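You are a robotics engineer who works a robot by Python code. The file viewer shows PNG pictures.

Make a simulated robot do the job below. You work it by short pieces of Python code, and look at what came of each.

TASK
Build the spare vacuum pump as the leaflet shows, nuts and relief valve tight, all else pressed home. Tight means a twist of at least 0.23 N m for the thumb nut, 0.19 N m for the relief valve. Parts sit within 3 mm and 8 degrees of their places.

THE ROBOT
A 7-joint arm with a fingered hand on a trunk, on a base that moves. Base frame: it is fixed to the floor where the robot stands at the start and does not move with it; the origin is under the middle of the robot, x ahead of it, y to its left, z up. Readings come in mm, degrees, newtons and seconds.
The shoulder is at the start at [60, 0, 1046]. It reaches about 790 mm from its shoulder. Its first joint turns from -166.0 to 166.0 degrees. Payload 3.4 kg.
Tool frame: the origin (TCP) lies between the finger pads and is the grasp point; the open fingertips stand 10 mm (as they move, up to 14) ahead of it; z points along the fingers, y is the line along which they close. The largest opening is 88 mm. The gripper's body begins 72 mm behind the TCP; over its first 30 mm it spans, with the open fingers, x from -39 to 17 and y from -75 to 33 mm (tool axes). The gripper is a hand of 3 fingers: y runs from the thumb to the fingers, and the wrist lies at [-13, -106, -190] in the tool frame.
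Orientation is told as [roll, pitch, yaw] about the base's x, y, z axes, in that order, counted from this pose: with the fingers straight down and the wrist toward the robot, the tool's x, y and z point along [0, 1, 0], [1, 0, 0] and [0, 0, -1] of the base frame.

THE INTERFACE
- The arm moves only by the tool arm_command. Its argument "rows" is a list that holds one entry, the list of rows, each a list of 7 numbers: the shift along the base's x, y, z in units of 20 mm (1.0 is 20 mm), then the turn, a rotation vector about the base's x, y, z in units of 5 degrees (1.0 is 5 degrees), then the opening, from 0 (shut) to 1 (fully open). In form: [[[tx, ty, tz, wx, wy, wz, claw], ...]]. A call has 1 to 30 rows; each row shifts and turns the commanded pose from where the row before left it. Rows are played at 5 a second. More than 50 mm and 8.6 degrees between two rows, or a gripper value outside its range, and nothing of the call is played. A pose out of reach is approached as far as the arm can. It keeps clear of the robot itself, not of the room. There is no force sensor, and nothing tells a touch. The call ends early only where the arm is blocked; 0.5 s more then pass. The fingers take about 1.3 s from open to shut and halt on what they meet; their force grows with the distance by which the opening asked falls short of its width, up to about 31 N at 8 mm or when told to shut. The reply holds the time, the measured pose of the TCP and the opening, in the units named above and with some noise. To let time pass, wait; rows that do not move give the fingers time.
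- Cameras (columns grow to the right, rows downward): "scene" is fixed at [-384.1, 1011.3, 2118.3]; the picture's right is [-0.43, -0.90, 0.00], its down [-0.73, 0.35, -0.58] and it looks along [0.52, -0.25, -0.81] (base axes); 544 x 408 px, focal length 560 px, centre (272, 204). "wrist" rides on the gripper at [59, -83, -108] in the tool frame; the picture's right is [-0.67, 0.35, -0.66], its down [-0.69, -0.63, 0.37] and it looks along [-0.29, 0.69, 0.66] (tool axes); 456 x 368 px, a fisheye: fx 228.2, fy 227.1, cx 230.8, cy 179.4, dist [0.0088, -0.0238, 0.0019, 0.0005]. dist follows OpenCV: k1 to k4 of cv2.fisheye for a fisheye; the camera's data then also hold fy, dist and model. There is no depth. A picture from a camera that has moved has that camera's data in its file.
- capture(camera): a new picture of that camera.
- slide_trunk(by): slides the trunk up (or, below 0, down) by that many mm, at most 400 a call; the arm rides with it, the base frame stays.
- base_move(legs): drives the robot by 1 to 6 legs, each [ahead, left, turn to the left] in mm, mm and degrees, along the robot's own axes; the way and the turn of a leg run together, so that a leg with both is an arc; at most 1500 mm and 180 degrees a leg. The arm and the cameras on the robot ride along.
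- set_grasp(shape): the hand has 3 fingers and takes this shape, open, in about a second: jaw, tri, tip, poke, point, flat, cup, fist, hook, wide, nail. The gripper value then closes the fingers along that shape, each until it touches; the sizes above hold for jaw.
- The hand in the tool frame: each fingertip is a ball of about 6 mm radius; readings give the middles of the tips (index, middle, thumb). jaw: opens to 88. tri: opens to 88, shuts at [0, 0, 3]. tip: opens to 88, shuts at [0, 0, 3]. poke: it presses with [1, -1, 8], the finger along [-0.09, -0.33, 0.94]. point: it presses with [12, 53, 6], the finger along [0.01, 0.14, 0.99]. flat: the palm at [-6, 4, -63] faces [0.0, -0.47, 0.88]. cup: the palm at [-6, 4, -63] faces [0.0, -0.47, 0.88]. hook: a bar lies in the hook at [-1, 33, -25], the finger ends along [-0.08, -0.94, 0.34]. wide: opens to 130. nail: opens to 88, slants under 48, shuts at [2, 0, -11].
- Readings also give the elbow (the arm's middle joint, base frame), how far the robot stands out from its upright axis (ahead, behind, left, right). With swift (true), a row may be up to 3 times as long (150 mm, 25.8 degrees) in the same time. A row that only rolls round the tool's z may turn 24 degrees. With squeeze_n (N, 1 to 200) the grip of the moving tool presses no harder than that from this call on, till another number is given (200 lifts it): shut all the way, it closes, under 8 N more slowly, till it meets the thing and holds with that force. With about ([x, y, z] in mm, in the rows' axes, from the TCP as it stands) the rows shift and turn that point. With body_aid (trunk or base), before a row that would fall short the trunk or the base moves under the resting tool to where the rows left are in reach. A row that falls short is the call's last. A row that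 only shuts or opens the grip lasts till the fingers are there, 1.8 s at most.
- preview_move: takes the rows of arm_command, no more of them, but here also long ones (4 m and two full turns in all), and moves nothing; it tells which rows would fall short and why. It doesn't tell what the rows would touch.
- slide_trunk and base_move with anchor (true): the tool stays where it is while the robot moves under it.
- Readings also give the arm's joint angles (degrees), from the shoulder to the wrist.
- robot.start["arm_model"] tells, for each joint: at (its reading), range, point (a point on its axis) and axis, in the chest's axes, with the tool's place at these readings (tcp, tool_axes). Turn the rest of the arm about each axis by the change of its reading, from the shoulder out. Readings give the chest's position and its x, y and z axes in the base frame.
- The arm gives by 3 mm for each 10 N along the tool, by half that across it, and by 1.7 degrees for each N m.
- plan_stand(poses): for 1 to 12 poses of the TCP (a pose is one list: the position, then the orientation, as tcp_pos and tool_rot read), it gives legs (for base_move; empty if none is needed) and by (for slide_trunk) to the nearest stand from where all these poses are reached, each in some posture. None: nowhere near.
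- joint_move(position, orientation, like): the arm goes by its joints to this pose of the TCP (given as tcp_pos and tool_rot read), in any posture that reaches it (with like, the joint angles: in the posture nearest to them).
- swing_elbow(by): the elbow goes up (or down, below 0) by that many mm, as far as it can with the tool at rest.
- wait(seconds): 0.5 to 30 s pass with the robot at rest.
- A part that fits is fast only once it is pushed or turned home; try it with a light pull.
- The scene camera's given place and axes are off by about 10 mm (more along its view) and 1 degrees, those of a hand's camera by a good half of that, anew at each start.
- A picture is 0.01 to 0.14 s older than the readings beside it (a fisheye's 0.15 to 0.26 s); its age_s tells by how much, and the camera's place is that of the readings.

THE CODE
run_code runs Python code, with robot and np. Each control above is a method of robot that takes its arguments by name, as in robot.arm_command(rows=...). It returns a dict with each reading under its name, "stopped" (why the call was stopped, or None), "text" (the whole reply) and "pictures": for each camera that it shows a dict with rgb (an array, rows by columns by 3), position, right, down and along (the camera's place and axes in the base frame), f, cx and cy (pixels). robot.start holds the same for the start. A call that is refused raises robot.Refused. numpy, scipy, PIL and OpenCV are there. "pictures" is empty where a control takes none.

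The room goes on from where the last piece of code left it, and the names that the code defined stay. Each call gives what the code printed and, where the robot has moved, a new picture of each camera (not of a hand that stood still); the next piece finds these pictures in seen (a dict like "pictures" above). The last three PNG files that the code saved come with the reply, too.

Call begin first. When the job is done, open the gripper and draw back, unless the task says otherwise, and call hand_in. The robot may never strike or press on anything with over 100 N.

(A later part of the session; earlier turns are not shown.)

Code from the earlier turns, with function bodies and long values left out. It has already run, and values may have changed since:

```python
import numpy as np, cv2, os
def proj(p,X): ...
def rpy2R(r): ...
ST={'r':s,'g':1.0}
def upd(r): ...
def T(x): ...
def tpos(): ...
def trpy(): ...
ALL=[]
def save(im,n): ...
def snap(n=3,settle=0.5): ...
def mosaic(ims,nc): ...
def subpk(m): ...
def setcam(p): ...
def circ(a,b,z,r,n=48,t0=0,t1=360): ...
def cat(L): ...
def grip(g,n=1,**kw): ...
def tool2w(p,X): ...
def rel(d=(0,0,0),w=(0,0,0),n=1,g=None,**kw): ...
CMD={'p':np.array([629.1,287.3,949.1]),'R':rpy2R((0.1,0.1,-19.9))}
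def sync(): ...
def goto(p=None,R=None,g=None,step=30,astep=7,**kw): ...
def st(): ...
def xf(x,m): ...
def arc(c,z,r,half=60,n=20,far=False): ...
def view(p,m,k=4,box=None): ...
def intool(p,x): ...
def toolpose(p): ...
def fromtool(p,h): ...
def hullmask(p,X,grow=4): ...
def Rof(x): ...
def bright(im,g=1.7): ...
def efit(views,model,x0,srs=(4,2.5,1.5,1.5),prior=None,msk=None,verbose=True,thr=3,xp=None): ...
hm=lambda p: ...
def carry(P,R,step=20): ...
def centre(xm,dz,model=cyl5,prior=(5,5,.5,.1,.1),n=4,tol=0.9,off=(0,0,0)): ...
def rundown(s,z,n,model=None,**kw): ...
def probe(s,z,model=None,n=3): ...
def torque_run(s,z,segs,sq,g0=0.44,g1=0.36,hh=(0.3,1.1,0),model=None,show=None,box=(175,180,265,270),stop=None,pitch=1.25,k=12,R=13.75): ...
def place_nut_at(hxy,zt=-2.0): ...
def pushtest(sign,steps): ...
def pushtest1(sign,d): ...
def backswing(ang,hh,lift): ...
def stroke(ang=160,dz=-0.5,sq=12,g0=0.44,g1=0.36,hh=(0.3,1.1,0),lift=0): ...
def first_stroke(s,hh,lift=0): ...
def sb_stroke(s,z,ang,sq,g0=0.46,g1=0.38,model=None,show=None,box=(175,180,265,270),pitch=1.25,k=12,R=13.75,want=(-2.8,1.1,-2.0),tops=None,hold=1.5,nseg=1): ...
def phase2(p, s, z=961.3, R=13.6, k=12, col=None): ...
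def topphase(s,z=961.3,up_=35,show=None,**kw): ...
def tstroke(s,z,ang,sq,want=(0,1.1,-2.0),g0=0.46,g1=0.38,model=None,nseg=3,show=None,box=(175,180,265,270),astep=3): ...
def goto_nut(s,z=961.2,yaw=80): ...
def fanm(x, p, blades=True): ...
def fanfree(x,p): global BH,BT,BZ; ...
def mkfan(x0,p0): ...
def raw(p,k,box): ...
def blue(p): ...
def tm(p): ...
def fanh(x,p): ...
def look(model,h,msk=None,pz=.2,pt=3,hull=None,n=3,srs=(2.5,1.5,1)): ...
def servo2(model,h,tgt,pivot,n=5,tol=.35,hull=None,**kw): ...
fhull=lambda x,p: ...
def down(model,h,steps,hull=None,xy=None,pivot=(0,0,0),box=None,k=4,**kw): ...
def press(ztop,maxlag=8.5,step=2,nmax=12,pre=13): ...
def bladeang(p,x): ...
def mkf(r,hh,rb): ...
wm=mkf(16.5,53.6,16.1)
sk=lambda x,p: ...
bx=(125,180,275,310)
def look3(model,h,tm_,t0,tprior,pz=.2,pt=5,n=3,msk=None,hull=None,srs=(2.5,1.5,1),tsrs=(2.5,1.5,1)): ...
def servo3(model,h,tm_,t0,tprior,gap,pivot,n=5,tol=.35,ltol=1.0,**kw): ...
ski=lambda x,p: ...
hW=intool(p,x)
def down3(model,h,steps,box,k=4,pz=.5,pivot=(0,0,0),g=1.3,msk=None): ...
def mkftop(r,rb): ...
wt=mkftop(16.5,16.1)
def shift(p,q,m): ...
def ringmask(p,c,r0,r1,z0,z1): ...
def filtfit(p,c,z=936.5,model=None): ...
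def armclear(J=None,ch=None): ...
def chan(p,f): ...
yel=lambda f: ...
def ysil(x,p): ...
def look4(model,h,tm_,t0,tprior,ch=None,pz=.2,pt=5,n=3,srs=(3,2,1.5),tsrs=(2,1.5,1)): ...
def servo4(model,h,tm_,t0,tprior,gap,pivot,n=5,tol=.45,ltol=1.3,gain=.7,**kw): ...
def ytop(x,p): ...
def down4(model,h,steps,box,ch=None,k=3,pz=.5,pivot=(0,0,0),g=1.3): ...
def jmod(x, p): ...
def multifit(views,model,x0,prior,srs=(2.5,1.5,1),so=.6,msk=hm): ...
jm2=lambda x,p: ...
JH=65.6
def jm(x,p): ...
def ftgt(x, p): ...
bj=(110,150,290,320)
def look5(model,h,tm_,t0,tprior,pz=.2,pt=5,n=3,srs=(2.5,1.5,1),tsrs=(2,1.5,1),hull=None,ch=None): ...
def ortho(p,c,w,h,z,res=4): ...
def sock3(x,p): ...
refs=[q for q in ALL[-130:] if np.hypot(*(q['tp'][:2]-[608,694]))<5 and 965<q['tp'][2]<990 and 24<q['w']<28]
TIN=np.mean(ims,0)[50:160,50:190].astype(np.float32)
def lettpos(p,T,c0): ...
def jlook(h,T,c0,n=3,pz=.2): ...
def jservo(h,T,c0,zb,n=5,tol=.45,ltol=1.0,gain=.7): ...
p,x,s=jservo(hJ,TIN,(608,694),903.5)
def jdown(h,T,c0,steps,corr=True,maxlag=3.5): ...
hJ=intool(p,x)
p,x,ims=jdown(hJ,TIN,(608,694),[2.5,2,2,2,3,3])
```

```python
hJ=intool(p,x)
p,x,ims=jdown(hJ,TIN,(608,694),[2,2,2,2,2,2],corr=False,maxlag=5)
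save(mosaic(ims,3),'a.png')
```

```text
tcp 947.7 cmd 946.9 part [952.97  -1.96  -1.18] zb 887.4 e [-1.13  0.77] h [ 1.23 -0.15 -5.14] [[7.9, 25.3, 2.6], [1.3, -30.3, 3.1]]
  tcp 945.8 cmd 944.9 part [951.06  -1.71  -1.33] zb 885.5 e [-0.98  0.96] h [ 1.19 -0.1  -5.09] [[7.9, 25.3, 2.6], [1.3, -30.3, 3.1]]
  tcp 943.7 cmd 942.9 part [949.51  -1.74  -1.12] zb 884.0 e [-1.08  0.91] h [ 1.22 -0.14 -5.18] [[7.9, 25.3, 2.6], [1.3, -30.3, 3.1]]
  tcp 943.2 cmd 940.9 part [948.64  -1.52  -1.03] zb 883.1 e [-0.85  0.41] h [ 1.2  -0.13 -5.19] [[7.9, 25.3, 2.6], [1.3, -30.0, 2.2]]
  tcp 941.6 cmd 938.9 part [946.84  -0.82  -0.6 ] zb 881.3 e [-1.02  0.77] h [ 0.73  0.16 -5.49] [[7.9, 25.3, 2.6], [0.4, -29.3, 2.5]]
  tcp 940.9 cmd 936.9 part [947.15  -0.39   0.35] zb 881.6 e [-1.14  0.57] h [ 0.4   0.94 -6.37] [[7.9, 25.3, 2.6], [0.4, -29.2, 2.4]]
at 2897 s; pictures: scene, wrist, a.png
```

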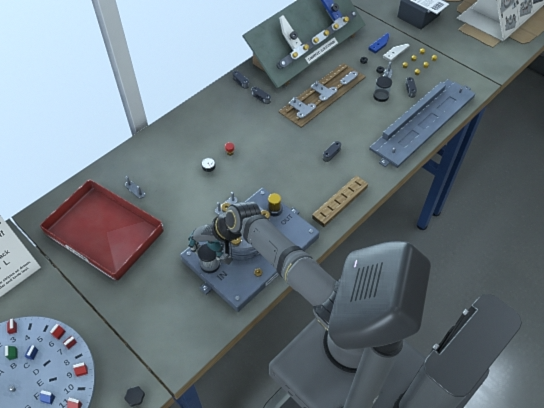

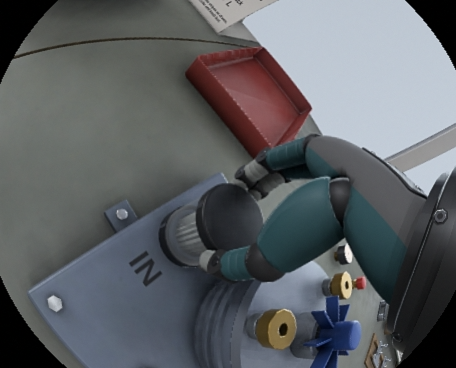

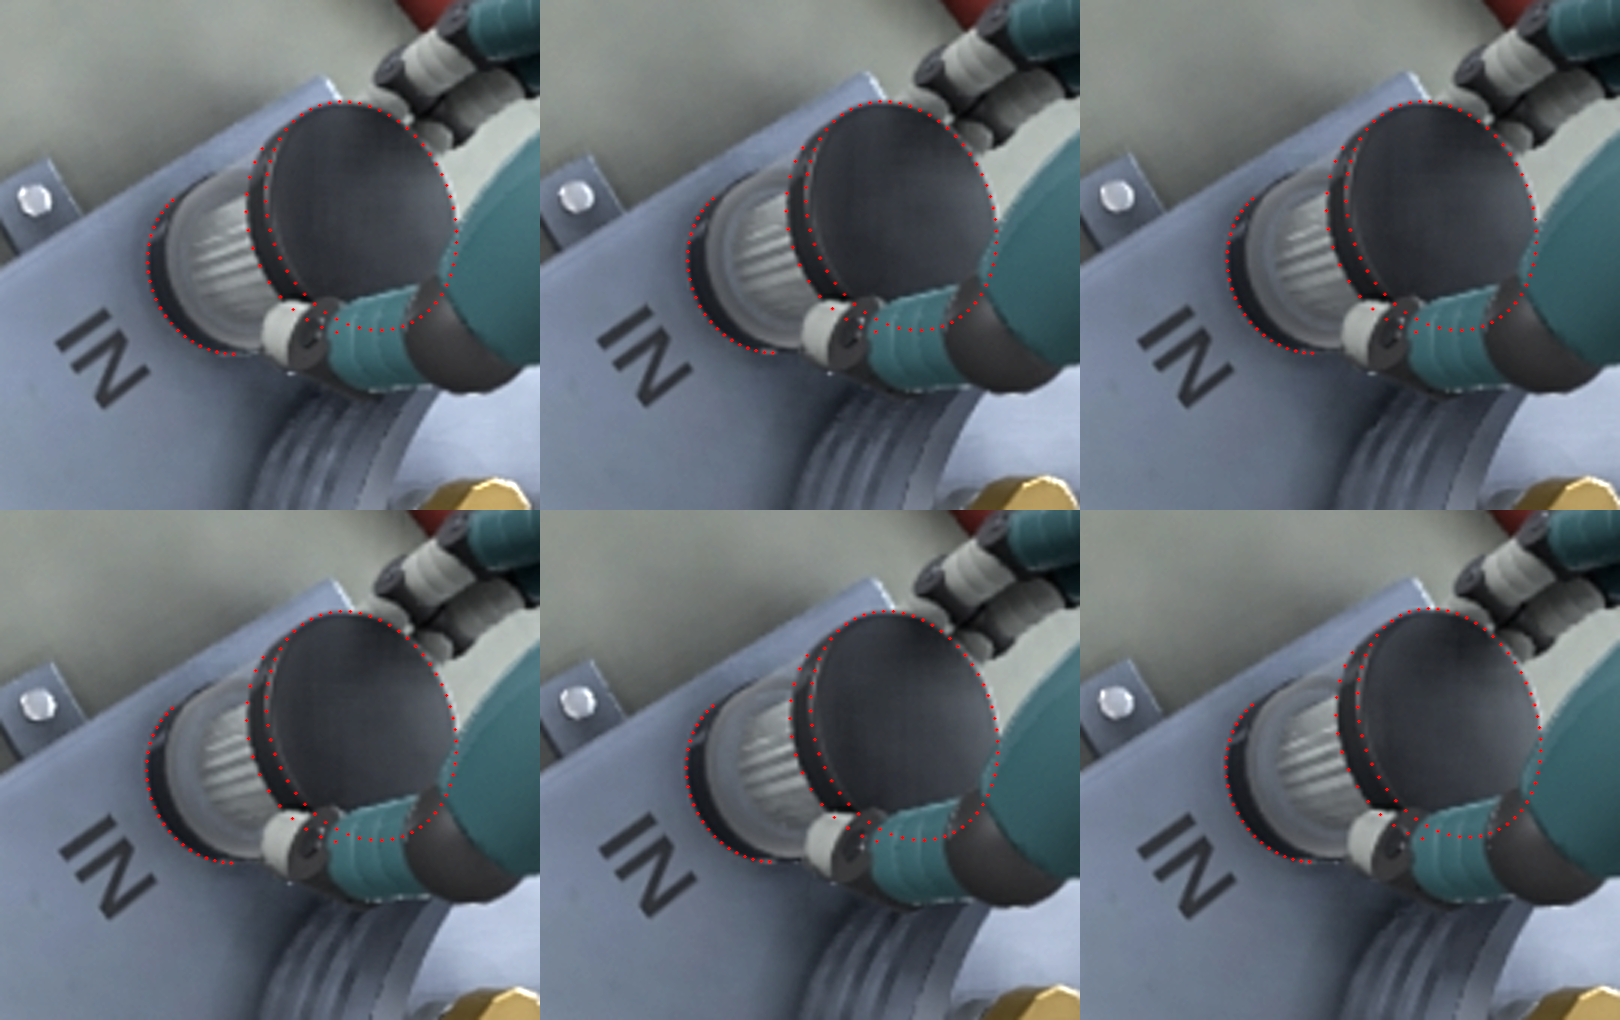

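```python
def jfit(p,T,c0,z=948):
    s,q=lettpos(p,T,c0); x=efit([p],jm,np.r_[s,z,0,0,0],prior=[.3,.3,3,.5,.5,.01],msk=hm,srs=(2.5,1.5,1),verbose=False); print('  sock',s,'jar',x[:5]); return x
def jpress(T,c0,maxlag=11):
    upd(robot.set_grasp(shape='poke')); ST['g']=1.0
    p=snap(3); x=jfit(p,T,c0); d=x[:3]-tool2w(p,np.array([1.8,0,8.])); print(d); rel((d[0]-.5,d[1],0))
    q=press(948,maxlag=maxlag,step=3,nmax=12); p=snap(3); x=jfit(p,T,c0); return p,x,q
def jpull(x,T,c0,steps=(1,1,1)):
    upd(robot.set_grasp(shape='tri')); grip(0.72,2)
    p,xx=centre(np.r_[x[:2],948,0,0,0],-8,model=jm,prior=(5,5,.2,.1,.1,.01),tol=.7)
    grip(0.62,2); grip(0,1,squeeze_n=10); grip(0,3)
    q0=snap(3); c=xx[:2]
    mS=np.zeros((368,456),np.uint8); uv=proj(q0,np.array([[c[0]-45+a,c[1]+b,882.5] for a in(-12,12) for b in(-20,20)])).astype(np.int32); cv2.fillConvexPoly(mS,cv2.convexHull(uv),1)
    mT=ringmask(q0,c,23,27,880,894)*(tm(q0)>0); mT[:,175:]=0
    print(round(q0['tp'][2],1),round(CMD['p'][2],1))
    for dz in steps:
        rel((0,0,dz)); q=snap(2); print(round(q['tp'][2],1),round(CMD['p'][2],1),'plate',shift(q0,q,mS),'jarfoot',shift(q0,q,mT),q['tips'][[0,2]].tolist())
    rel((0,0,-sum(steps)),n=2); upd(robot.wait(seconds=.5)); grip(0.72,3); rel((0,0,40),n=4)
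rel((0,0,3),n=2); grip(0.72,3); rel((0,0,40),n=4)
p,x,q=jpress(TIN,(608,694))
save(np.hstack([raw(q,4,bj),view(p,jm(x,p),4,bj)]),'a.png')
jpull(x,TIN,(608,694))
```

```text
sock [606.88 695.17] jar [607.58 694.9  948.05  -0.22  -0.02]
[  2.79  -1.55 -25.77]
  cmd 958.0 tcp [610.6 693.3 959.4] tip [1.9 0.4 1.1] tipw [610.2 695.2 958.3] None
  cmd 955.0 tcp [610.1 694.4 956.5] tip [ 1.6 -0.9  3.2] tipw [608.6 695.6 953.4] None
  cmd 952.0 tcp [609.4 694.7 956.5] tip [ 1.6 -0.9  3.2] tipw [607.8 695.9 953.4] None
  cmd 949.0 tcp [609.6 694.7 956.4] tip [ 1.6 -0.9  3.2] tipw [608.1 695.9 953.3] None
  cmd 946.0 tcp [611.1 694.8 957. ] tip [ 1.6 -0.9  3.2] tipw [609.6 696.  953.9] None
  cmd 943.0 tcp [611.9 694.3 955.7] tip [ 2.2 -1.3  1.6] tipw [609.9 695.9 954.2] None
  sock [607.57 694.22] jar [608.55 693.76 946.41  -0.15  -0.11]
  part [608.29 693.85 947.56] d [ -1.06   1.7  -40.19] tips [[6.5, 37.7, 2.7], [0.5, -38.6, 3.0]]
  part [609.43 694.23 947.34] d [ 0.62  0.01 -1.97] tips [[6.5, 37.7, 2.7], [0.5, -38.6, 3.0]]
  part [608.35 693.86 947.22] d [ 0.57 -0.15 -0.85] tips [[6.5, 37.7, 2.7], [0.5, -38.6, 3.0]]
  part [609.06 693.77 947.59] d [ 0.35  0.42 -0.66] tips [[6.5, 37.7, 2.7], [0.5, -38.6, 3.0]]
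942.3 940.7
943.3 941.7 plate [-0.28  0.78] jarfoot [0.74 0.28] [[6.4, 25.9, 3.1], [-0.3, -30.5, 2.6]]
945.5 942.7 plate [-0.48  0.79] jarfoot [0.77 0.16] [[6.4, 25.9, 3.1], [-0.3, -30.5, 2.6]]
944.8 943.7 plate [-0.86  0.98] jarfoot [0.81 0.42] [[6.4, 25.9, 3.1], [-0.3, -30.5, 2.6]]
at 2932 s; pictures: scene, wrist, a.png
```

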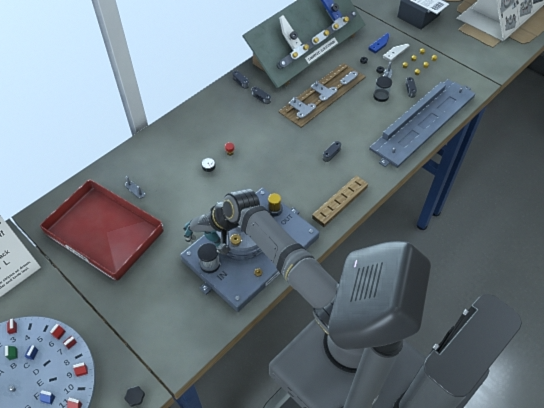

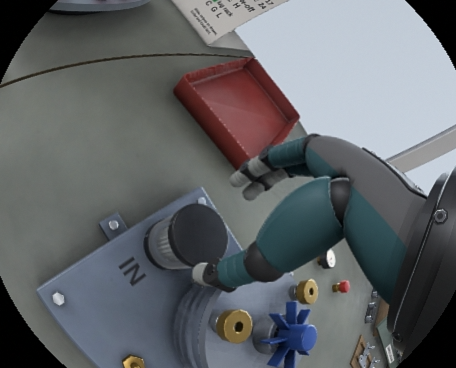

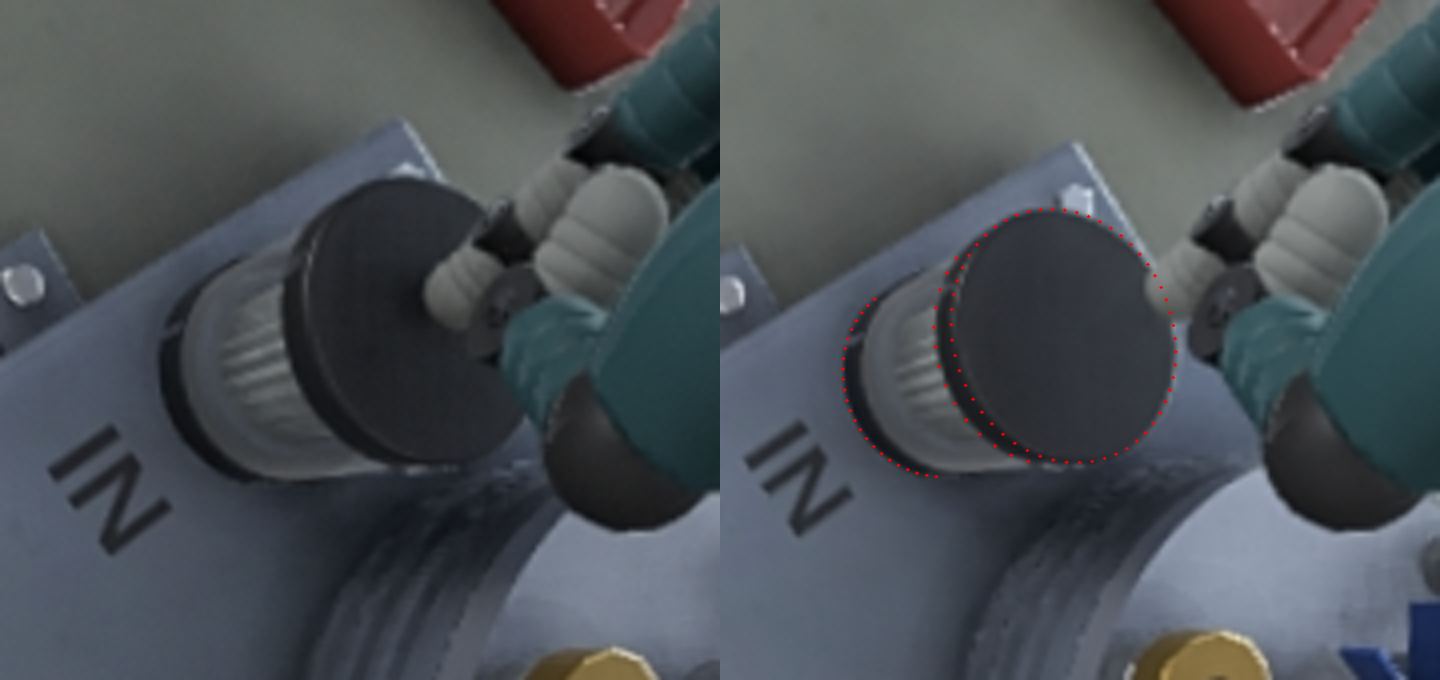

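```python
p,x,q=jpress(TIN,(608,694),maxlag=14)
upd(robot.set_grasp(shape='tri')); grip(0.72,2)
p,xx=centre(np.r_[x[:2],947,0,0,0],-8,model=jm,prior=(5,5,.2,.1,.1,.01),tol=.7,off=(0,0.3,0))
grip(0.62,2); q0=snap(3); c=xx[:2]
mS=np.zeros((368,456),np.uint8); uv=proj(q0,np.array([[c[0]-45+a,c[1]+b,882.5] for a in(-12,12) for b in(-20,20)])).astype(np.int32); cv2.fillConvexPoly(mS,cv2.convexHull(uv),1)
mT=ringmask(q0,c,23,27,880,894)*(tm(q0)>0); mT[:,175:]=0
mC=ringmask(q0,c,23,27,937,947)*(tm(q0)>0); mC[:,225:]=0; mC[240:]=0
def rep(tag):
    q=snap(2); print(tag,round(q['tp'][2],1),round(CMD['p'][2],1),'plate',shift(q0,q,mS),'foot',shift(q0,q,mT),'cap',shift(q0,q,mC),q['tips'][[0,2]].tolist())
rep('open'); grip(0,1,squeeze_n=3); grip(0,5); rep('shut')
for i in range(4): rel((0,0,.8)); rep('up')
```

```text
sock [607.72 694.56] jar [608.63 694.43 947.92  -0.19  -0.12]
[  0.28  -2.89 -27.3 ]
  cmd 958.0 tcp [609.6 694.2 958.7] tip [2.1 0.8 2.3] tipw [609.5 696.4 956.4] None
  cmd 955.0 tcp [608.9 691.9 956.8] tip [2.2 1.2 3. ] tipw [609.1 694.4 953.8] None
  cmd 952.0 tcp [609.7 693.1 956.9] tip [ 2.1 -0.2  3.2] tipw [608.7 695.  953.8] None
  cmd 949.0 tcp [610.4 692.3 953.6] tip [ 2.3 -6.5 -0.8] tipw [603.5 692.2 954.7] None
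  sock [607.46 694.75] jar [608.37 694.51 947.43  -0.24   0.06]
  part [608.67 694.41 946.91] d [ -0.59   1.85 -43.58] tips [[7.8, 37.6, 4.0], [0.0, -37.8, 2.8]]
  part [609.58 694.09 947.05] d [ 1.3  -0.34  0.9 ] tips [[7.8, 37.6, 4.0], [0.0, -37.8, 2.8]]
  part [609.05 693.72 947.19] d [-0.26 -0.39  0.03] tips [[7.8, 37.6, 4.0], [0.0, -37.8, 2.8]]
open 942.6 940.1 plate [ 0.02 -0.02] foot [ 0.01 -0.02] cap [ 0.02 -0.05] [[7.5, 32.5, 3.6], [0.1, -33.8, 3.0]]
shut 941.4 940.1 plate [ 0.07 -0.97] foot [ 0.15 -0.68] cap [-0.1   0.21] [[7.3, 24.8, 3.1], [0.5, -33.0, 2.9]]
up 942.0 940.9 plate [-0.24 -0.92] foot [-0.27 -0.71] cap [-0.93  0.39] [[7.3, 24.8, 3.1], [1.4, -33.7, 2.1]]
up 941.8 941.7 plate [-0.6  -1.56] foot [-0.34 -1.25] cap [-0.92  0.37] [[7.3, 24.8, 3.1], [1.5, -32.7, 2.6]]
up 941.8 942.5 plate [-0.56 -1.6 ] foot [-0.34 -1.24] cap [-0.92  0.38] [[7.3, 24.8, 3.1], [1.5, -32.7, 2.6]]
up 943.7 943.3 plate [-1.47 -1.31] foot [-0.61 -0.84] cap [-0.27  1.06] [[7.3, 24.8, 3.1], [0.1, -33.1, 3.0]]
at 2959 s; pictures: scene, wrist
```

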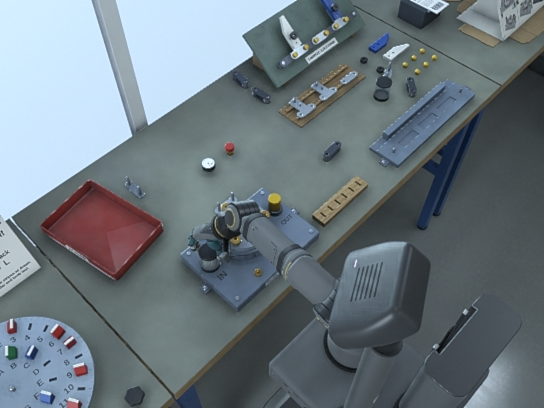

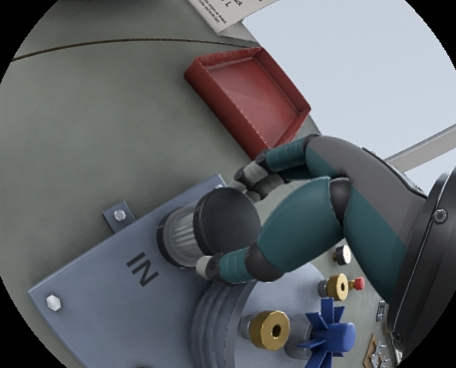

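```python
rel((0,0,-3.2),n=2); upd(robot.wait(seconds=.5)); grip(0.72,3); rel((0,0,35),n=4)
grip(0,1,squeeze_n=200); grip(0,3); st()
p=snap(3); x=jfit(p,TIN,(608,694)); d=x[:3]-tool2w(p,p['tips'].mean(0)*[1,1,1]); print(d); rel((d[0],d[1],0))
def press3(ztop,maxlag,step=2.5,pre=14,nmax=14):
    goto((*CMD['p'][:2],ztop+pre),step=10); upd(robot.wait(seconds=.5)); l0=tpos()[2]-CMD['p'][2]; print('l0',l0); qs=[]; T0=np.array(ST['r']['fingertips'])
    for i in range(nmax):
        rel((0,0,-step)); q=snap(1); qs.append(q); T=q['tips']; tp=q['tp']
        print('  cmd',round(CMD['p'][2],1),'tcp',tp.round(1),'rpy',trpy().round(1),'tips',T.tolist(),ST['r']['stopped'])
        if tp[2]-CMD['p'][2]-l0>maxlag or np.abs(T-T0).max()>7 or ST['r']['stopped']: break
    goto((*CMD['p'][:2],ztop+35),step=6); return qs
qs=press3(947,15.5)
p=snap(3); x=jfit(p,TIN,(608,694))
save(mosaic([raw(q,3,bj) for q in (qs[0],qs[len(qs)//2],qs[-1])],3),'a.png')
```

```text
t 2967.9 pos [609.95 693.94 975.9 ] err [0.05 2.71 0.8 ] rpy [ 1.2  2.4 20. ] w 0.0 tri J [67.7, -29.7, 65.3, 113.7, 49.7, 52.8, -39.5] tips [[5.7, -3.4, 0.4], [-9.4, -7.2, -1.8], [-0.6, 7.6, -2.4]]
  sock [607.74 694.47] jar [608.52 693.94 947.11  -0.28   0.04]
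[ -0.67   0.62 -30.64]
l0 2.1000000000000227
  cmd 958.5 tcp [609.8 693.2 960.4] rpy [ 1.2  2.4 20. ] tips [[5.5, -2.3, 1.7], [-9.0, -7.0, -1.9], [-0.6, 7.6, -2.4]] None
  cmd 956.0 tcp [609.5 694.7 956.7] rpy [ 1.3  2.5 19.8] tips [[5.5, -2.3, 1.7], [-9.0, -7.0, -1.9], [-0.6, 7.6, -2.4]] None
  cmd 953.5 tcp [608.7 693.9 955.9] rpy [ 1.2  2.3 20. ] tips [[5.5, -2.3, 1.7], [-9.0, -7.0, -1.9], [-0.6, 7.6, -2.4]] None
  cmd 951.0 tcp [608.7 694.1 956. ] rpy [ 1.3  2.1 19.8] tips [[5.5, -2.3, 1.7], [-9.0, -7.0, -1.9], [-0.6, 7.6, -2.4]] None
  cmd 948.5 tcp [611.  695.9 956.8] rpy [ 1.3  2.  19.9] tips [[6.1, -4.9, 1.1], [-9.0, -7.0, -1.9], [-0.3, 8.6, -2.0]] None
  cmd 946.0 tcp [611.  694.9 955.1] rpy [ 1.2  1.9 19.8] tips [[6.1, -4.9, 1.1], [-9.0, -7.0, -1.9], [-0.3, 8.6, -2.0]] None
  cmd 943.5 tcp [611.4 695.3 954.8] rpy [ 1.2  1.8 19.7] tips [[5.7, -3.6, -0.4], [-9.0, -7.0, -1.9], [-0.3, 8.6, -2.0]] None
  cmd 941.0 tcp [610.5 696.7 955.5] rpy [ 1.4  1.7 19.7] tips [[6.4, -4.2, 0.2], [-9.0, -7.0, -1.9], [-0.3, 8.6, -2.0]] None
  cmd 938.5 tcp [610.3 696.8 955.6] rpy [ 1.4  1.6 19.7] tips [[5.2, -4.9, -0.2], [-9.0, -7.0, -1.9], [-0.3, 8.6, -2.0]] None
  cmd 936.0 tcp [613.7 698.4 954.8] rpy [ 1.5  1.6 19.7] tips [[4.5, -5.5, 0.5], [-9.1, -7.7, -1.8], [-0.3, 8.6, -2.0]] None
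  sock [606.8  693.84] jar [607.73 693.6  946.81  -0.29  -0.08]
at 2986 s; pictures: scene, wrist, a.png
```

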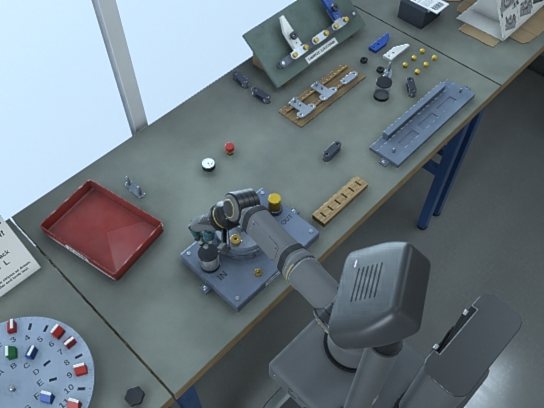

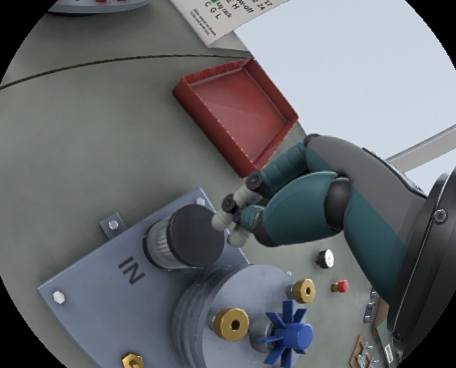

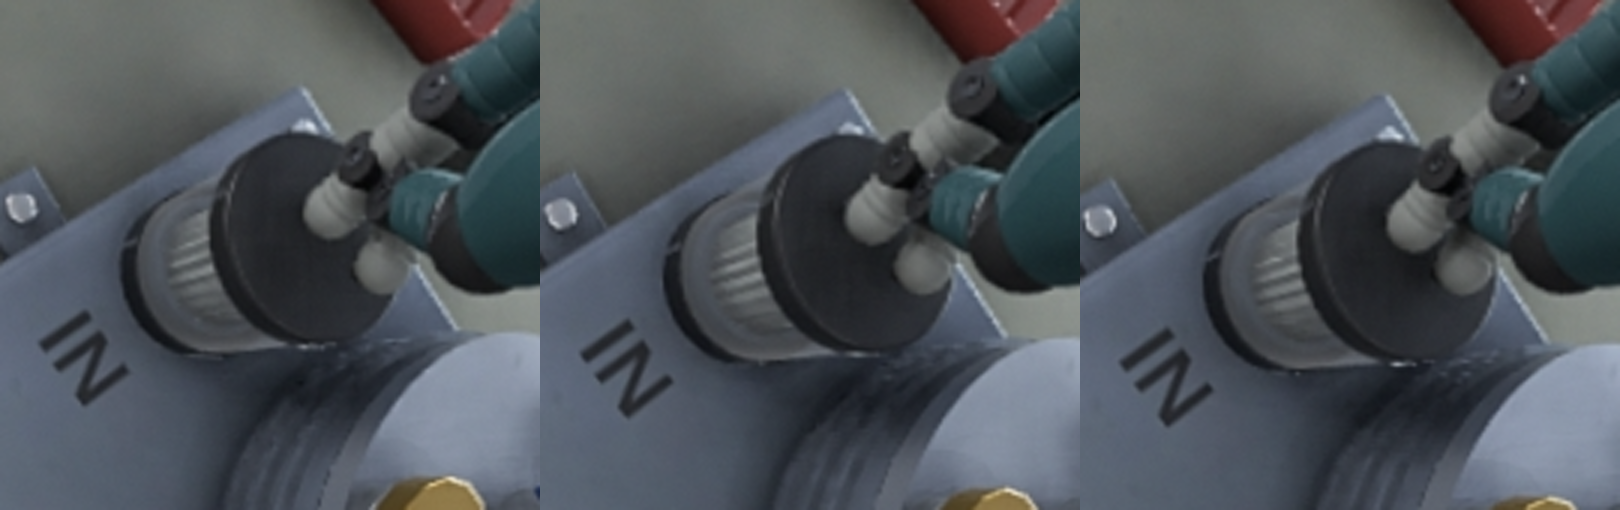

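```python
goto(None,(0,0,20)); grip(0.72,2)
p,xx=centre(np.r_[x[:2],947,0,0,0],-8,model=jm,prior=(5,5,.2,.1,.1,.01),tol=.7,off=(0,-1.0,0))
grip(0.62,2); q0=snap(3); c=xx[:2]
mS=np.zeros((368,456),np.uint8); uv=proj(q0,np.array([[c[0]-45+a,c[1]+b,882.5] for a in(-12,12) for b in(-20,20)])).astype(np.int32); cv2.fillConvexPoly(mS,cv2.convexHull(uv),1)
mT=ringmask(q0,c,23,27,880,894)*(tm(q0)>0); mT[:,175:]=0
mC=ringmask(q0,c,23,27,937,947)*(tm(q0)>0); mC[:,225:]=0; mC[240:]=0
rep('open'); grip(0,1,squeeze_n=10); grip(0,4); rep('shut')
for i in range(5): rel((0,0,1.5)); rep('up')
save(np.hstack([bright(raw(q0,5,bj),1.4),bright(raw(ALL[-1],5,bj),1.4)]),'a.png')
```

```text
part [608.14 693.87 946.64] d [  0.19  -0.95 -42.15] tips [[7.1, 37.1, 3.0], [0.5, -39.0, 3.5]]
  part [608.64 694.45 946.76] d [-0.82  0.31  0.01] tips [[7.1, 37.1, 3.0], [0.5, -39.0, 3.5]]
  part [608.44 694.28 946.87] d [-0.97  0.11  0.12] tips [[7.1, 37.1, 3.0], [0.5, -39.0, 3.5]]
  part [608.   694.18 946.58] d [-0.01  0.07 -0.12] tips [[7.1, 37.1, 3.0], [0.5, -39.0, 3.5]]
open 941.8 940.0 plate [0. 0.] foot [ 0.01 -0.01] cap [-0.01  0.02] [[7.1, 33.4, 2.7], [0.7, -34.6, 3.2]]
shut 941.3 940.0 plate [ 0.18 -0.12] foot [ 0.22 -0.02] cap [ 0.35 -0.19] [[7.9, 27.6, 2.9], [0.7, -29.1, 1.9]]
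up 941.9 941.5 plate [-0.14  0.06] foot [-0.18  0.27] cap [-0.24  0.22] [[7.9, 27.6, 2.9], [0.7, -29.1, 1.9]]
up 943.1 943.0 plate [0.12 0.44] foot [0.05 0.58] cap [-0.05  0.62] [[7.9, 27.6, 2.9], [0.7, -29.1, 1.9]]
up 946.0 944.5 plate [-0.87  0.23] foot [ 0.66 -0.13] cap [ 1.08 -0.37] [[7.9, 27.6, 2.9], [0.7, -29.1, 1.9]]
up 948.0 946.0 plate [-1.65  0.37] foot [ 0.6  -0.14] cap [ 0.84 -0.71] [[7.1, 26.5, 2.9], [1.2, -29.9, 2.0]]
up 949.0 947.5 plate [-2.13 -0.47] foot [ 0.59 -0.36] cap [ 0.95 -0.92] [[7.1, 26.5, 2.9], [0.3, -30.3, 1.6]]
at 3002 s; pictures: scene, wrist, a.png
```

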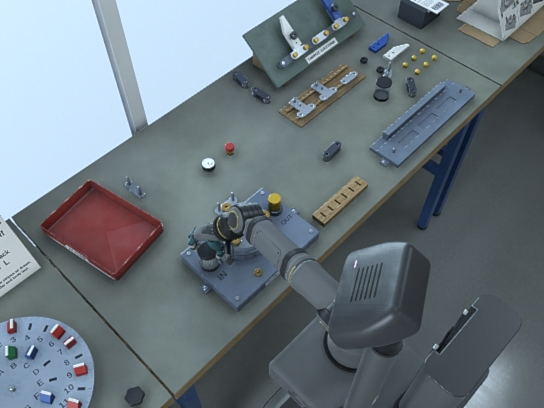

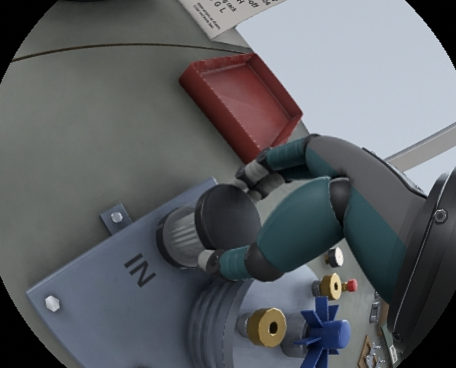

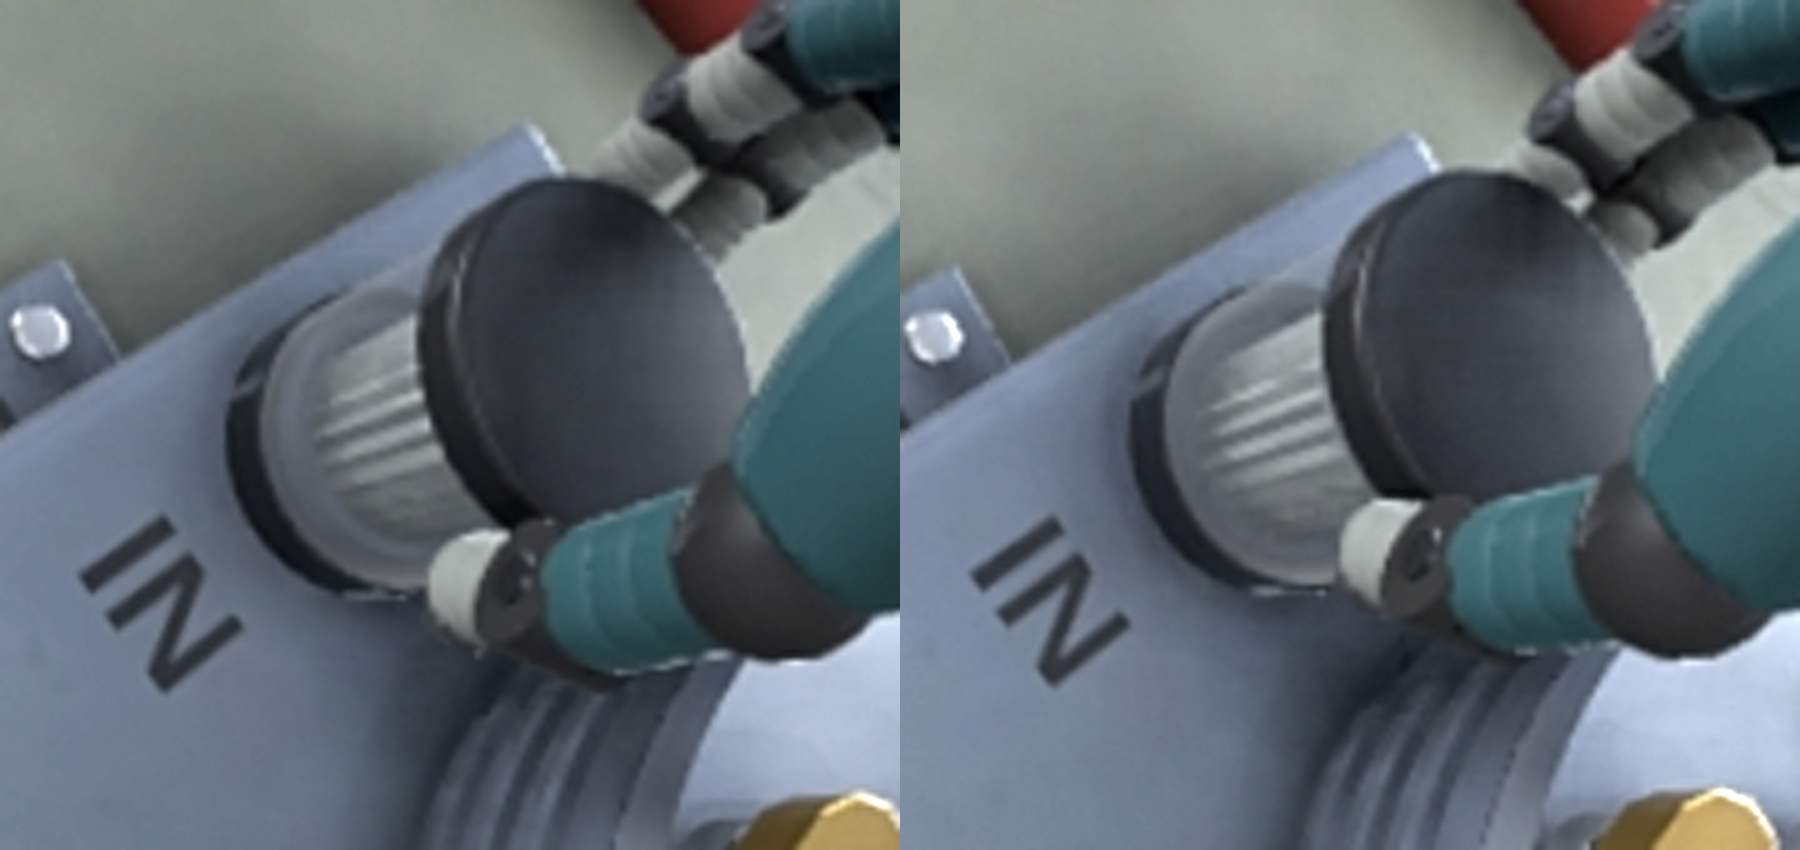

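```python
rel((0,0,-7),n=3); upd(robot.wait(seconds=.5)); rep('down'); grip(0.72,3); rel((0,0,35),n=4)
goto((*CMD['p'][:2],1040)); carry((600,560,1045),rpy2R((0,0,0))); carry((608.5,459,1040),rpy2R((0,0,-20))); grip(0.55,1); carry((608.5,459,975),rpy2R((0,0,-20)))
def wiggle(c,z,model,g,offs=(2.5,-2.5),dz=-7,masks=None,sq=3):
    out=[]
    for o in offs:
        p,xx=centre(np.r_[c,z,0,0,0],dz,model=model,prior=(5,5,.2,.1,.1,.01),tol=.9,off=(0,o,0),n=3); c=xx[:2]
        q0=snap(3); mS,mT=masks(q0,c); grip(0,1,squeeze_n=sq); grip(0,5); q=snap(3); grip(g,3); q2=snap(3)
        print('off',o,'shut: static',shift(q0,q,mS),'part',shift(q0,q,mT),q['tips'][[0,2]].tolist(),'| open: static',shift(q0,q2,mS),'part',shift(q0,q2,mT)); out+=[q0,q]
    return out
def fmasks(q0,c):
    mS=ringmask(q0,c,17.5,21,885,898.7)*(hullmask(q0,xf(np.r_[c,936.7,0,0,0],cat([circ(0,0,0,16),circ(0,0,-38,16)]))[0],1)>0); mS[:,:172]=0
    mT=ringmask(q0,c,14,17,934,936.7)*(tm(q0)>0); mT[:,228:]=0; mT[230:]=0; return mS,mT
qs=wiggle((608.6,459),936.6,wt,0.55,masks=fmasks)
save(mosaic([bright(raw(q,4,bx),1.4) for q in qs],2),'a.png')
```

```text
down 941.7 940.5 plate [ 1.79 -1.  ] foot [ 1.86 -0.52] cap [ 0.91 -0.87] [[7.1, 26.5, 2.9], [0.3, -30.3, 1.6]]
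J [ 73. -32.  47. 110.  43.  61. -34.] clear 153 fan
J [ 89. -28.  53. 107.  36.  56. -23.] clear 157 fan
J [ 88. -27.  57. 118.  40.  44. -28.] clear 112 fan
  part [608.96 458.64 936.69] d [  3.92  -3.47 -45.76] tips [[7.4, 30.1, 3.6], [-0.2, -30.7, 1.6]]
  part [609.79 458.45 936.65] d [ 0.1  -0.22 -0.41] tips [[7.4, 30.1, 3.6], [-0.2, -30.7, 1.6]]
off 2.5 shut: static [0.19 0.02] part [ 1.62 -2.53] [[7.1, 17.8, 2.4], [-0.2, -22.5, 3.6]] | open: static [ 0.05 -0.22] part [ 0.87 -0.98]
  part [610.99 457.58 936.63] d [-3.72  0.38  0.42] tips [[7.1, 30.1, 3.8], [0.2, -30.2, 2.5]]
  part [610.55 458.41 936.41] d [-1.52  1.09  1.36] tips [[7.1, 30.1, 3.8], [0.2, -30.2, 2.5]]
  part [609.67 456.98 936.36] d [-0.11 -0.56 -1.2 ] tips [[7.1, 30.1, 3.8], [0.2, -30.2, 2.5]]
off -2.5 shut: static [-0.    0.56] part [-1.46  4.24] [[7.6, 17.9, 3.7], [-0.4, -22.8, 1.9]] | open: static [0.11 0.23] part [-1.06  2.36]
at 3032 s; pictures: scene, wrist, a.png
```

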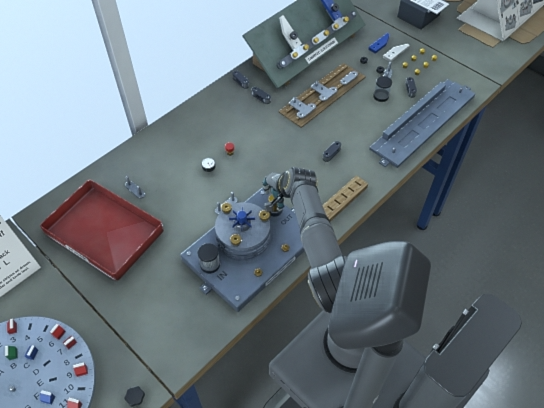

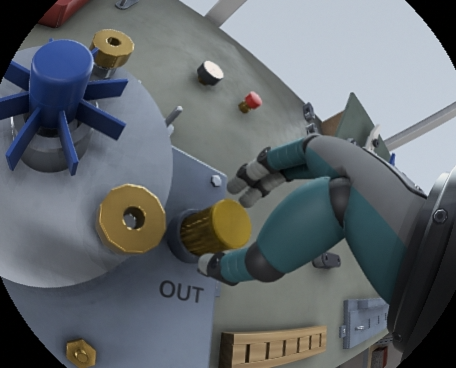

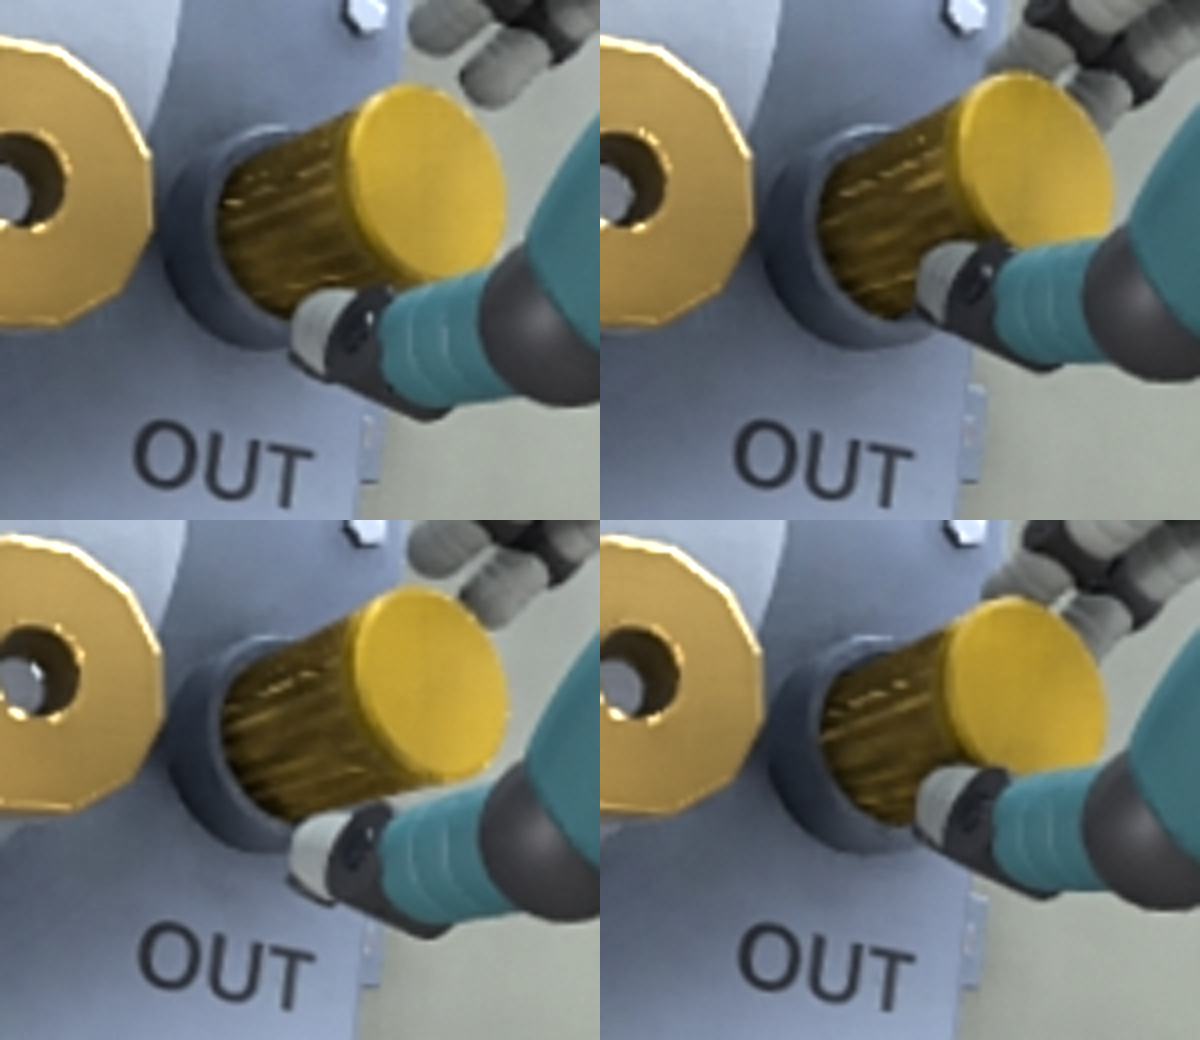

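```python
rel((0,0,35),n=4); grip(0,1,squeeze_n=200); grip(0,3)
p=snap(3); t,x=filtfit(p,(608.6,459.0)); d=x[:3]-tool2w(p,p['tips'][0]*.7+p['tips'].mean(0)*.3); print(d,p['tips'].tolist()); rel((d[0],d[1],0))
qs=press3(936.7,15.5,step=3)
p=snap(3); t,x=filtfit(p,(608.6,459.0)); grip(0.55,3)
qs=wiggle(x[:2],936.6,wt,0.55,masks=fmasks,offs=(2.0,))
save(mosaic([bright(raw(q,4,bx),1.4) for q in qs],2),'a.png')
```

```text
fit [608.14 458.35 898.7   20.    17.  ] n 27 med 0.08
  fit [607.99 458.33 936.03  -0.04   0.35   0.  ] n 75 med 0.13
[  1.46  -5.06 -33.16] [[6.1, -3.6, 0.0], [-9.1, -10.6, -4.9], [-0.3, 14.8, -7.0]]
l0 2.099999999999909
  cmd 947.7 tcp [609.8 455.5 949.3] rpy [  0.2  -0.6 -20.3] tips [[5.4, -4.5, 0.1], [-9.1, -10.6, -4.9], [-0.3, 14.8, -7.0]] None
  cmd 944.7 tcp [609.4 454.9 948.7] rpy [  0.2  -0.6 -20.3] tips [[5.4, -4.5, 0.1], [-9.1, -10.6, -4.9], [-0.3, 14.8, -7.0]] None
  cmd 941.7 tcp [609.  454.6 945.1] rpy [  0.2  -0.6 -20.3] tips [[5.4, -4.5, 0.1], [-9.1, -10.6, -4.9], [-0.3, 14.8, -7.0]] None
  cmd 938.7 tcp [608.6 454.5 943.6] rpy [  0.2  -0.6 -20.2] tips [[5.3, -4.0, -1.1], [-9.1, -10.6, -4.9], [-0.3, 14.8, -7.0]] None
  cmd 935.7 tcp [609.2 453.8 942.7] rpy [  0.2  -0.5 -20.3] tips [[4.1, -4.7, -1.0], [-9.1, -10.6, -4.9], [-0.3, 14.8, -7.0]] None
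  cmd 932.7 tcp [610.  453.8 941.7] rpy [  0.2  -0.6 -20.3] tips [[5.2, -6.2, -1.9], [-9.1, -10.6, -4.9], [-0.3, 14.8, -7.0]] None
  cmd 929.7 tcp [609.9 454.5 940.7] rpy [  0.3  -0.9 -20.4] tips [[4.7, -6.9, -2.0], [-9.1, -10.6, -4.9], [-0.3, 14.8, -7.0]] None
  cmd 926.7 tcp [611.7 454.2 941.1] rpy [  0.3  -1.  -20.4] tips [[4.0, -7.0, -2.9], [-9.1, -10.6, -4.9], [-0.3, 14.8, -7.0]] None
  cmd 923.7 tcp [613.3 454.  939.4] rpy [  0.3  -1.  -20.4] tips [[3.6, -6.7, -4.2], [-9.1, -10.6, -4.9], [-0.3, 14.8, -7.0]] None
  cmd 920.7 tcp [613.5 455.1 939.5] rpy [  0.1  -0.8 -20.6] tips [[3.5, -8.3, -4.7], [-9.1, -10.6, -4.9], [0.4, 15.9, -6.7]] None
  fit [608.19 458.47 898.7   20.01  17.  ] n 25 med 0.06
  fit [608.32 458.45 937.75   0.52  -0.09  -0.  ] n 82 med 0.22
  part [609.4  457.26 936.56] d [ -1.65   5.78 -52.8 ] tips [[5.3, -0.9, -5.8], [-0.1, 7.8, -7.7]]
  part [608.97 458.22 936.51] d [ -1.18   1.55 -14.83] tips [[4.9, 0.0, -5.1], [-0.4, 8.1, -6.5]]
STOPPED: stopped in row 2: the arm was blocked; the commanded pose is now the measured one
!! ['stopped in row 2: the arm was blocked; the commanded pose is now the measured one']
  part [610.55 456.97 936.53] d [ -0.88   0.57 -15.61] tips [[5.0, -1.8, -3.7], [0.5, 5.9, -4.7]]
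off 2.0 shut: static [-4.37  0.92] part [-5.6   1.82] [[5.1, -5.9, 0.0], [-0.3, 4.9, -0.8]] | open: static [0.49 0.12] part [ 1.1  -0.22]
at 3077 s; pictures: scene, wrist, a.png
```

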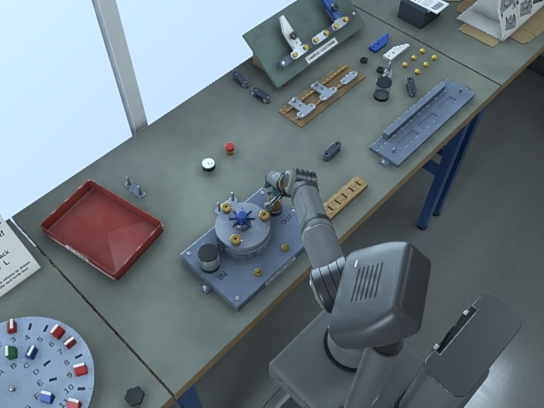

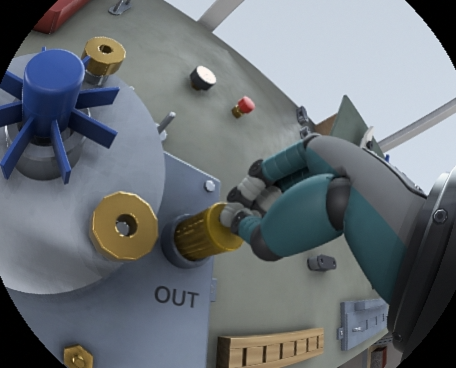

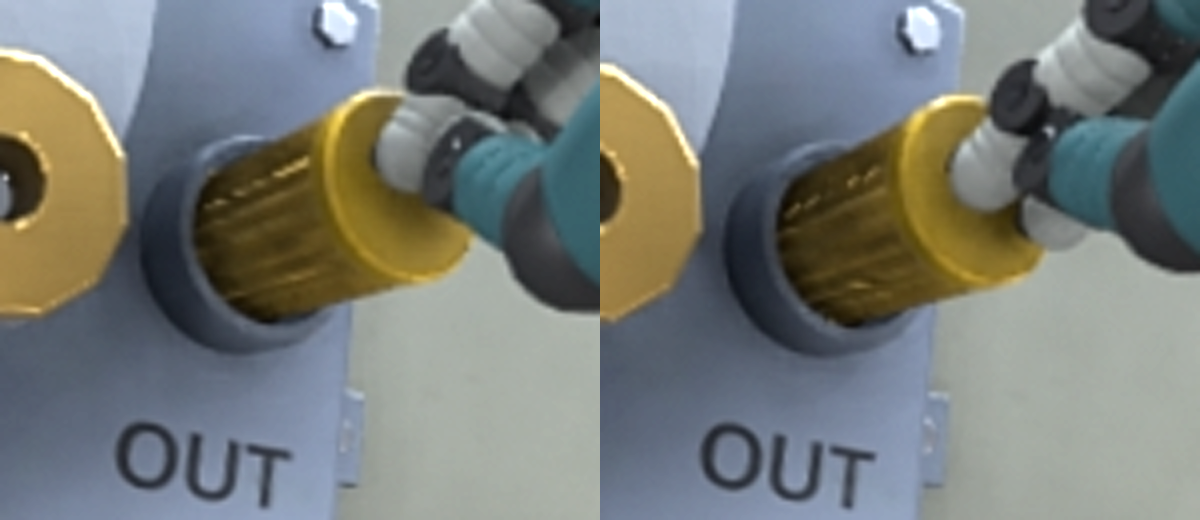

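```python
st(); print(ST['r']['text'][:600]); sync(); rel((0,0,45),n=5); st()
grip(1,1,squeeze_n=200); grip(1,4); st()
p=snap(3); t,x=filtfit(p,(608.6,459.0))
save(bright(raw(p,4,(140,130,330,300)),1.3),'a.png')
```

```text
t 3075.8 pos [612.44 456.74 937.9 ] err [ 0.88 -0.22 -1.6 ] rpy [  0.3  -2.2 -20.7] w 17.4 tri J [86.8, -23.7, 59.9, 124.3, 41.9, 33.3, -30.1] tips [[4.6, -1.6, -5.2], [-7.4, 1.1, -8.1], [-0.5, 5.4, -6.3]]
time: 3075.8
tcp_pos: [413.7, 642.3, 937.9]
tool_rot: [0.3, -2.2, -0.2]
grip_width: 17.4
shape: tri
fingertips: [[4.6, -1.6, -5.2], [-7.4, 1.1, -8.1], [-0.5, 5.4, -6.3]]
joint angles: [86.8, -23.7, 59.9, 124.3, 41.9, 33.3, -30.1]
elbow: [8.6, 706.1, 1203.8]
trunk travel left (down, up): [-431.0, 159.0]
robot x, y, heading: [-42.9, 592.3, 20.3]
stands out: [482.0, 280.0, 270.0, 267.0]
chest position: [-41.9, 591.9, 957.0]
chest axes: [[0.9398, 0.3417, 0.0009], [-0.3417, 0.9398, -0.0007], [-0.0011, 0.0003, 1.0]]
t 3081.0 pos [609.83 458.04 981.2 ] err [-2.61  1.3  -1.7 ] rpy [  0.3  -1.9 -20.6] w 17.3 tri J [85.8, -26.5, 55.2, 118.6, 39.5, 42.1, -27.5] tips [[4.6, -1.6, -5.2], [-7.4, 1.1, -8.1], [-0.5, 5.4, -6.3]]
t 3083.7 pos [610.02 457.97 981.1 ] err [-2.42  1.23 -1.8 ] rpy [  0.3  -1.9 -20.5] w 87.0 tri J [85.8, -26.4, 55.2, 118.6, 39.5, 42.0, -27.5] tips [[7.4, 47.3, 3.4], [-7.9, 50.1, 2.7], [-0.1, -50.3, 0.8]]
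  fit [608.74 459.13 898.7   20.01  17.  ] n 27 med 0.1
  fit [609.13 459.39 938.93   0.43  -0.21  -0.  ] n 82 med 0.31
at 3084 s; pictures: scene, wrist, a.png
```

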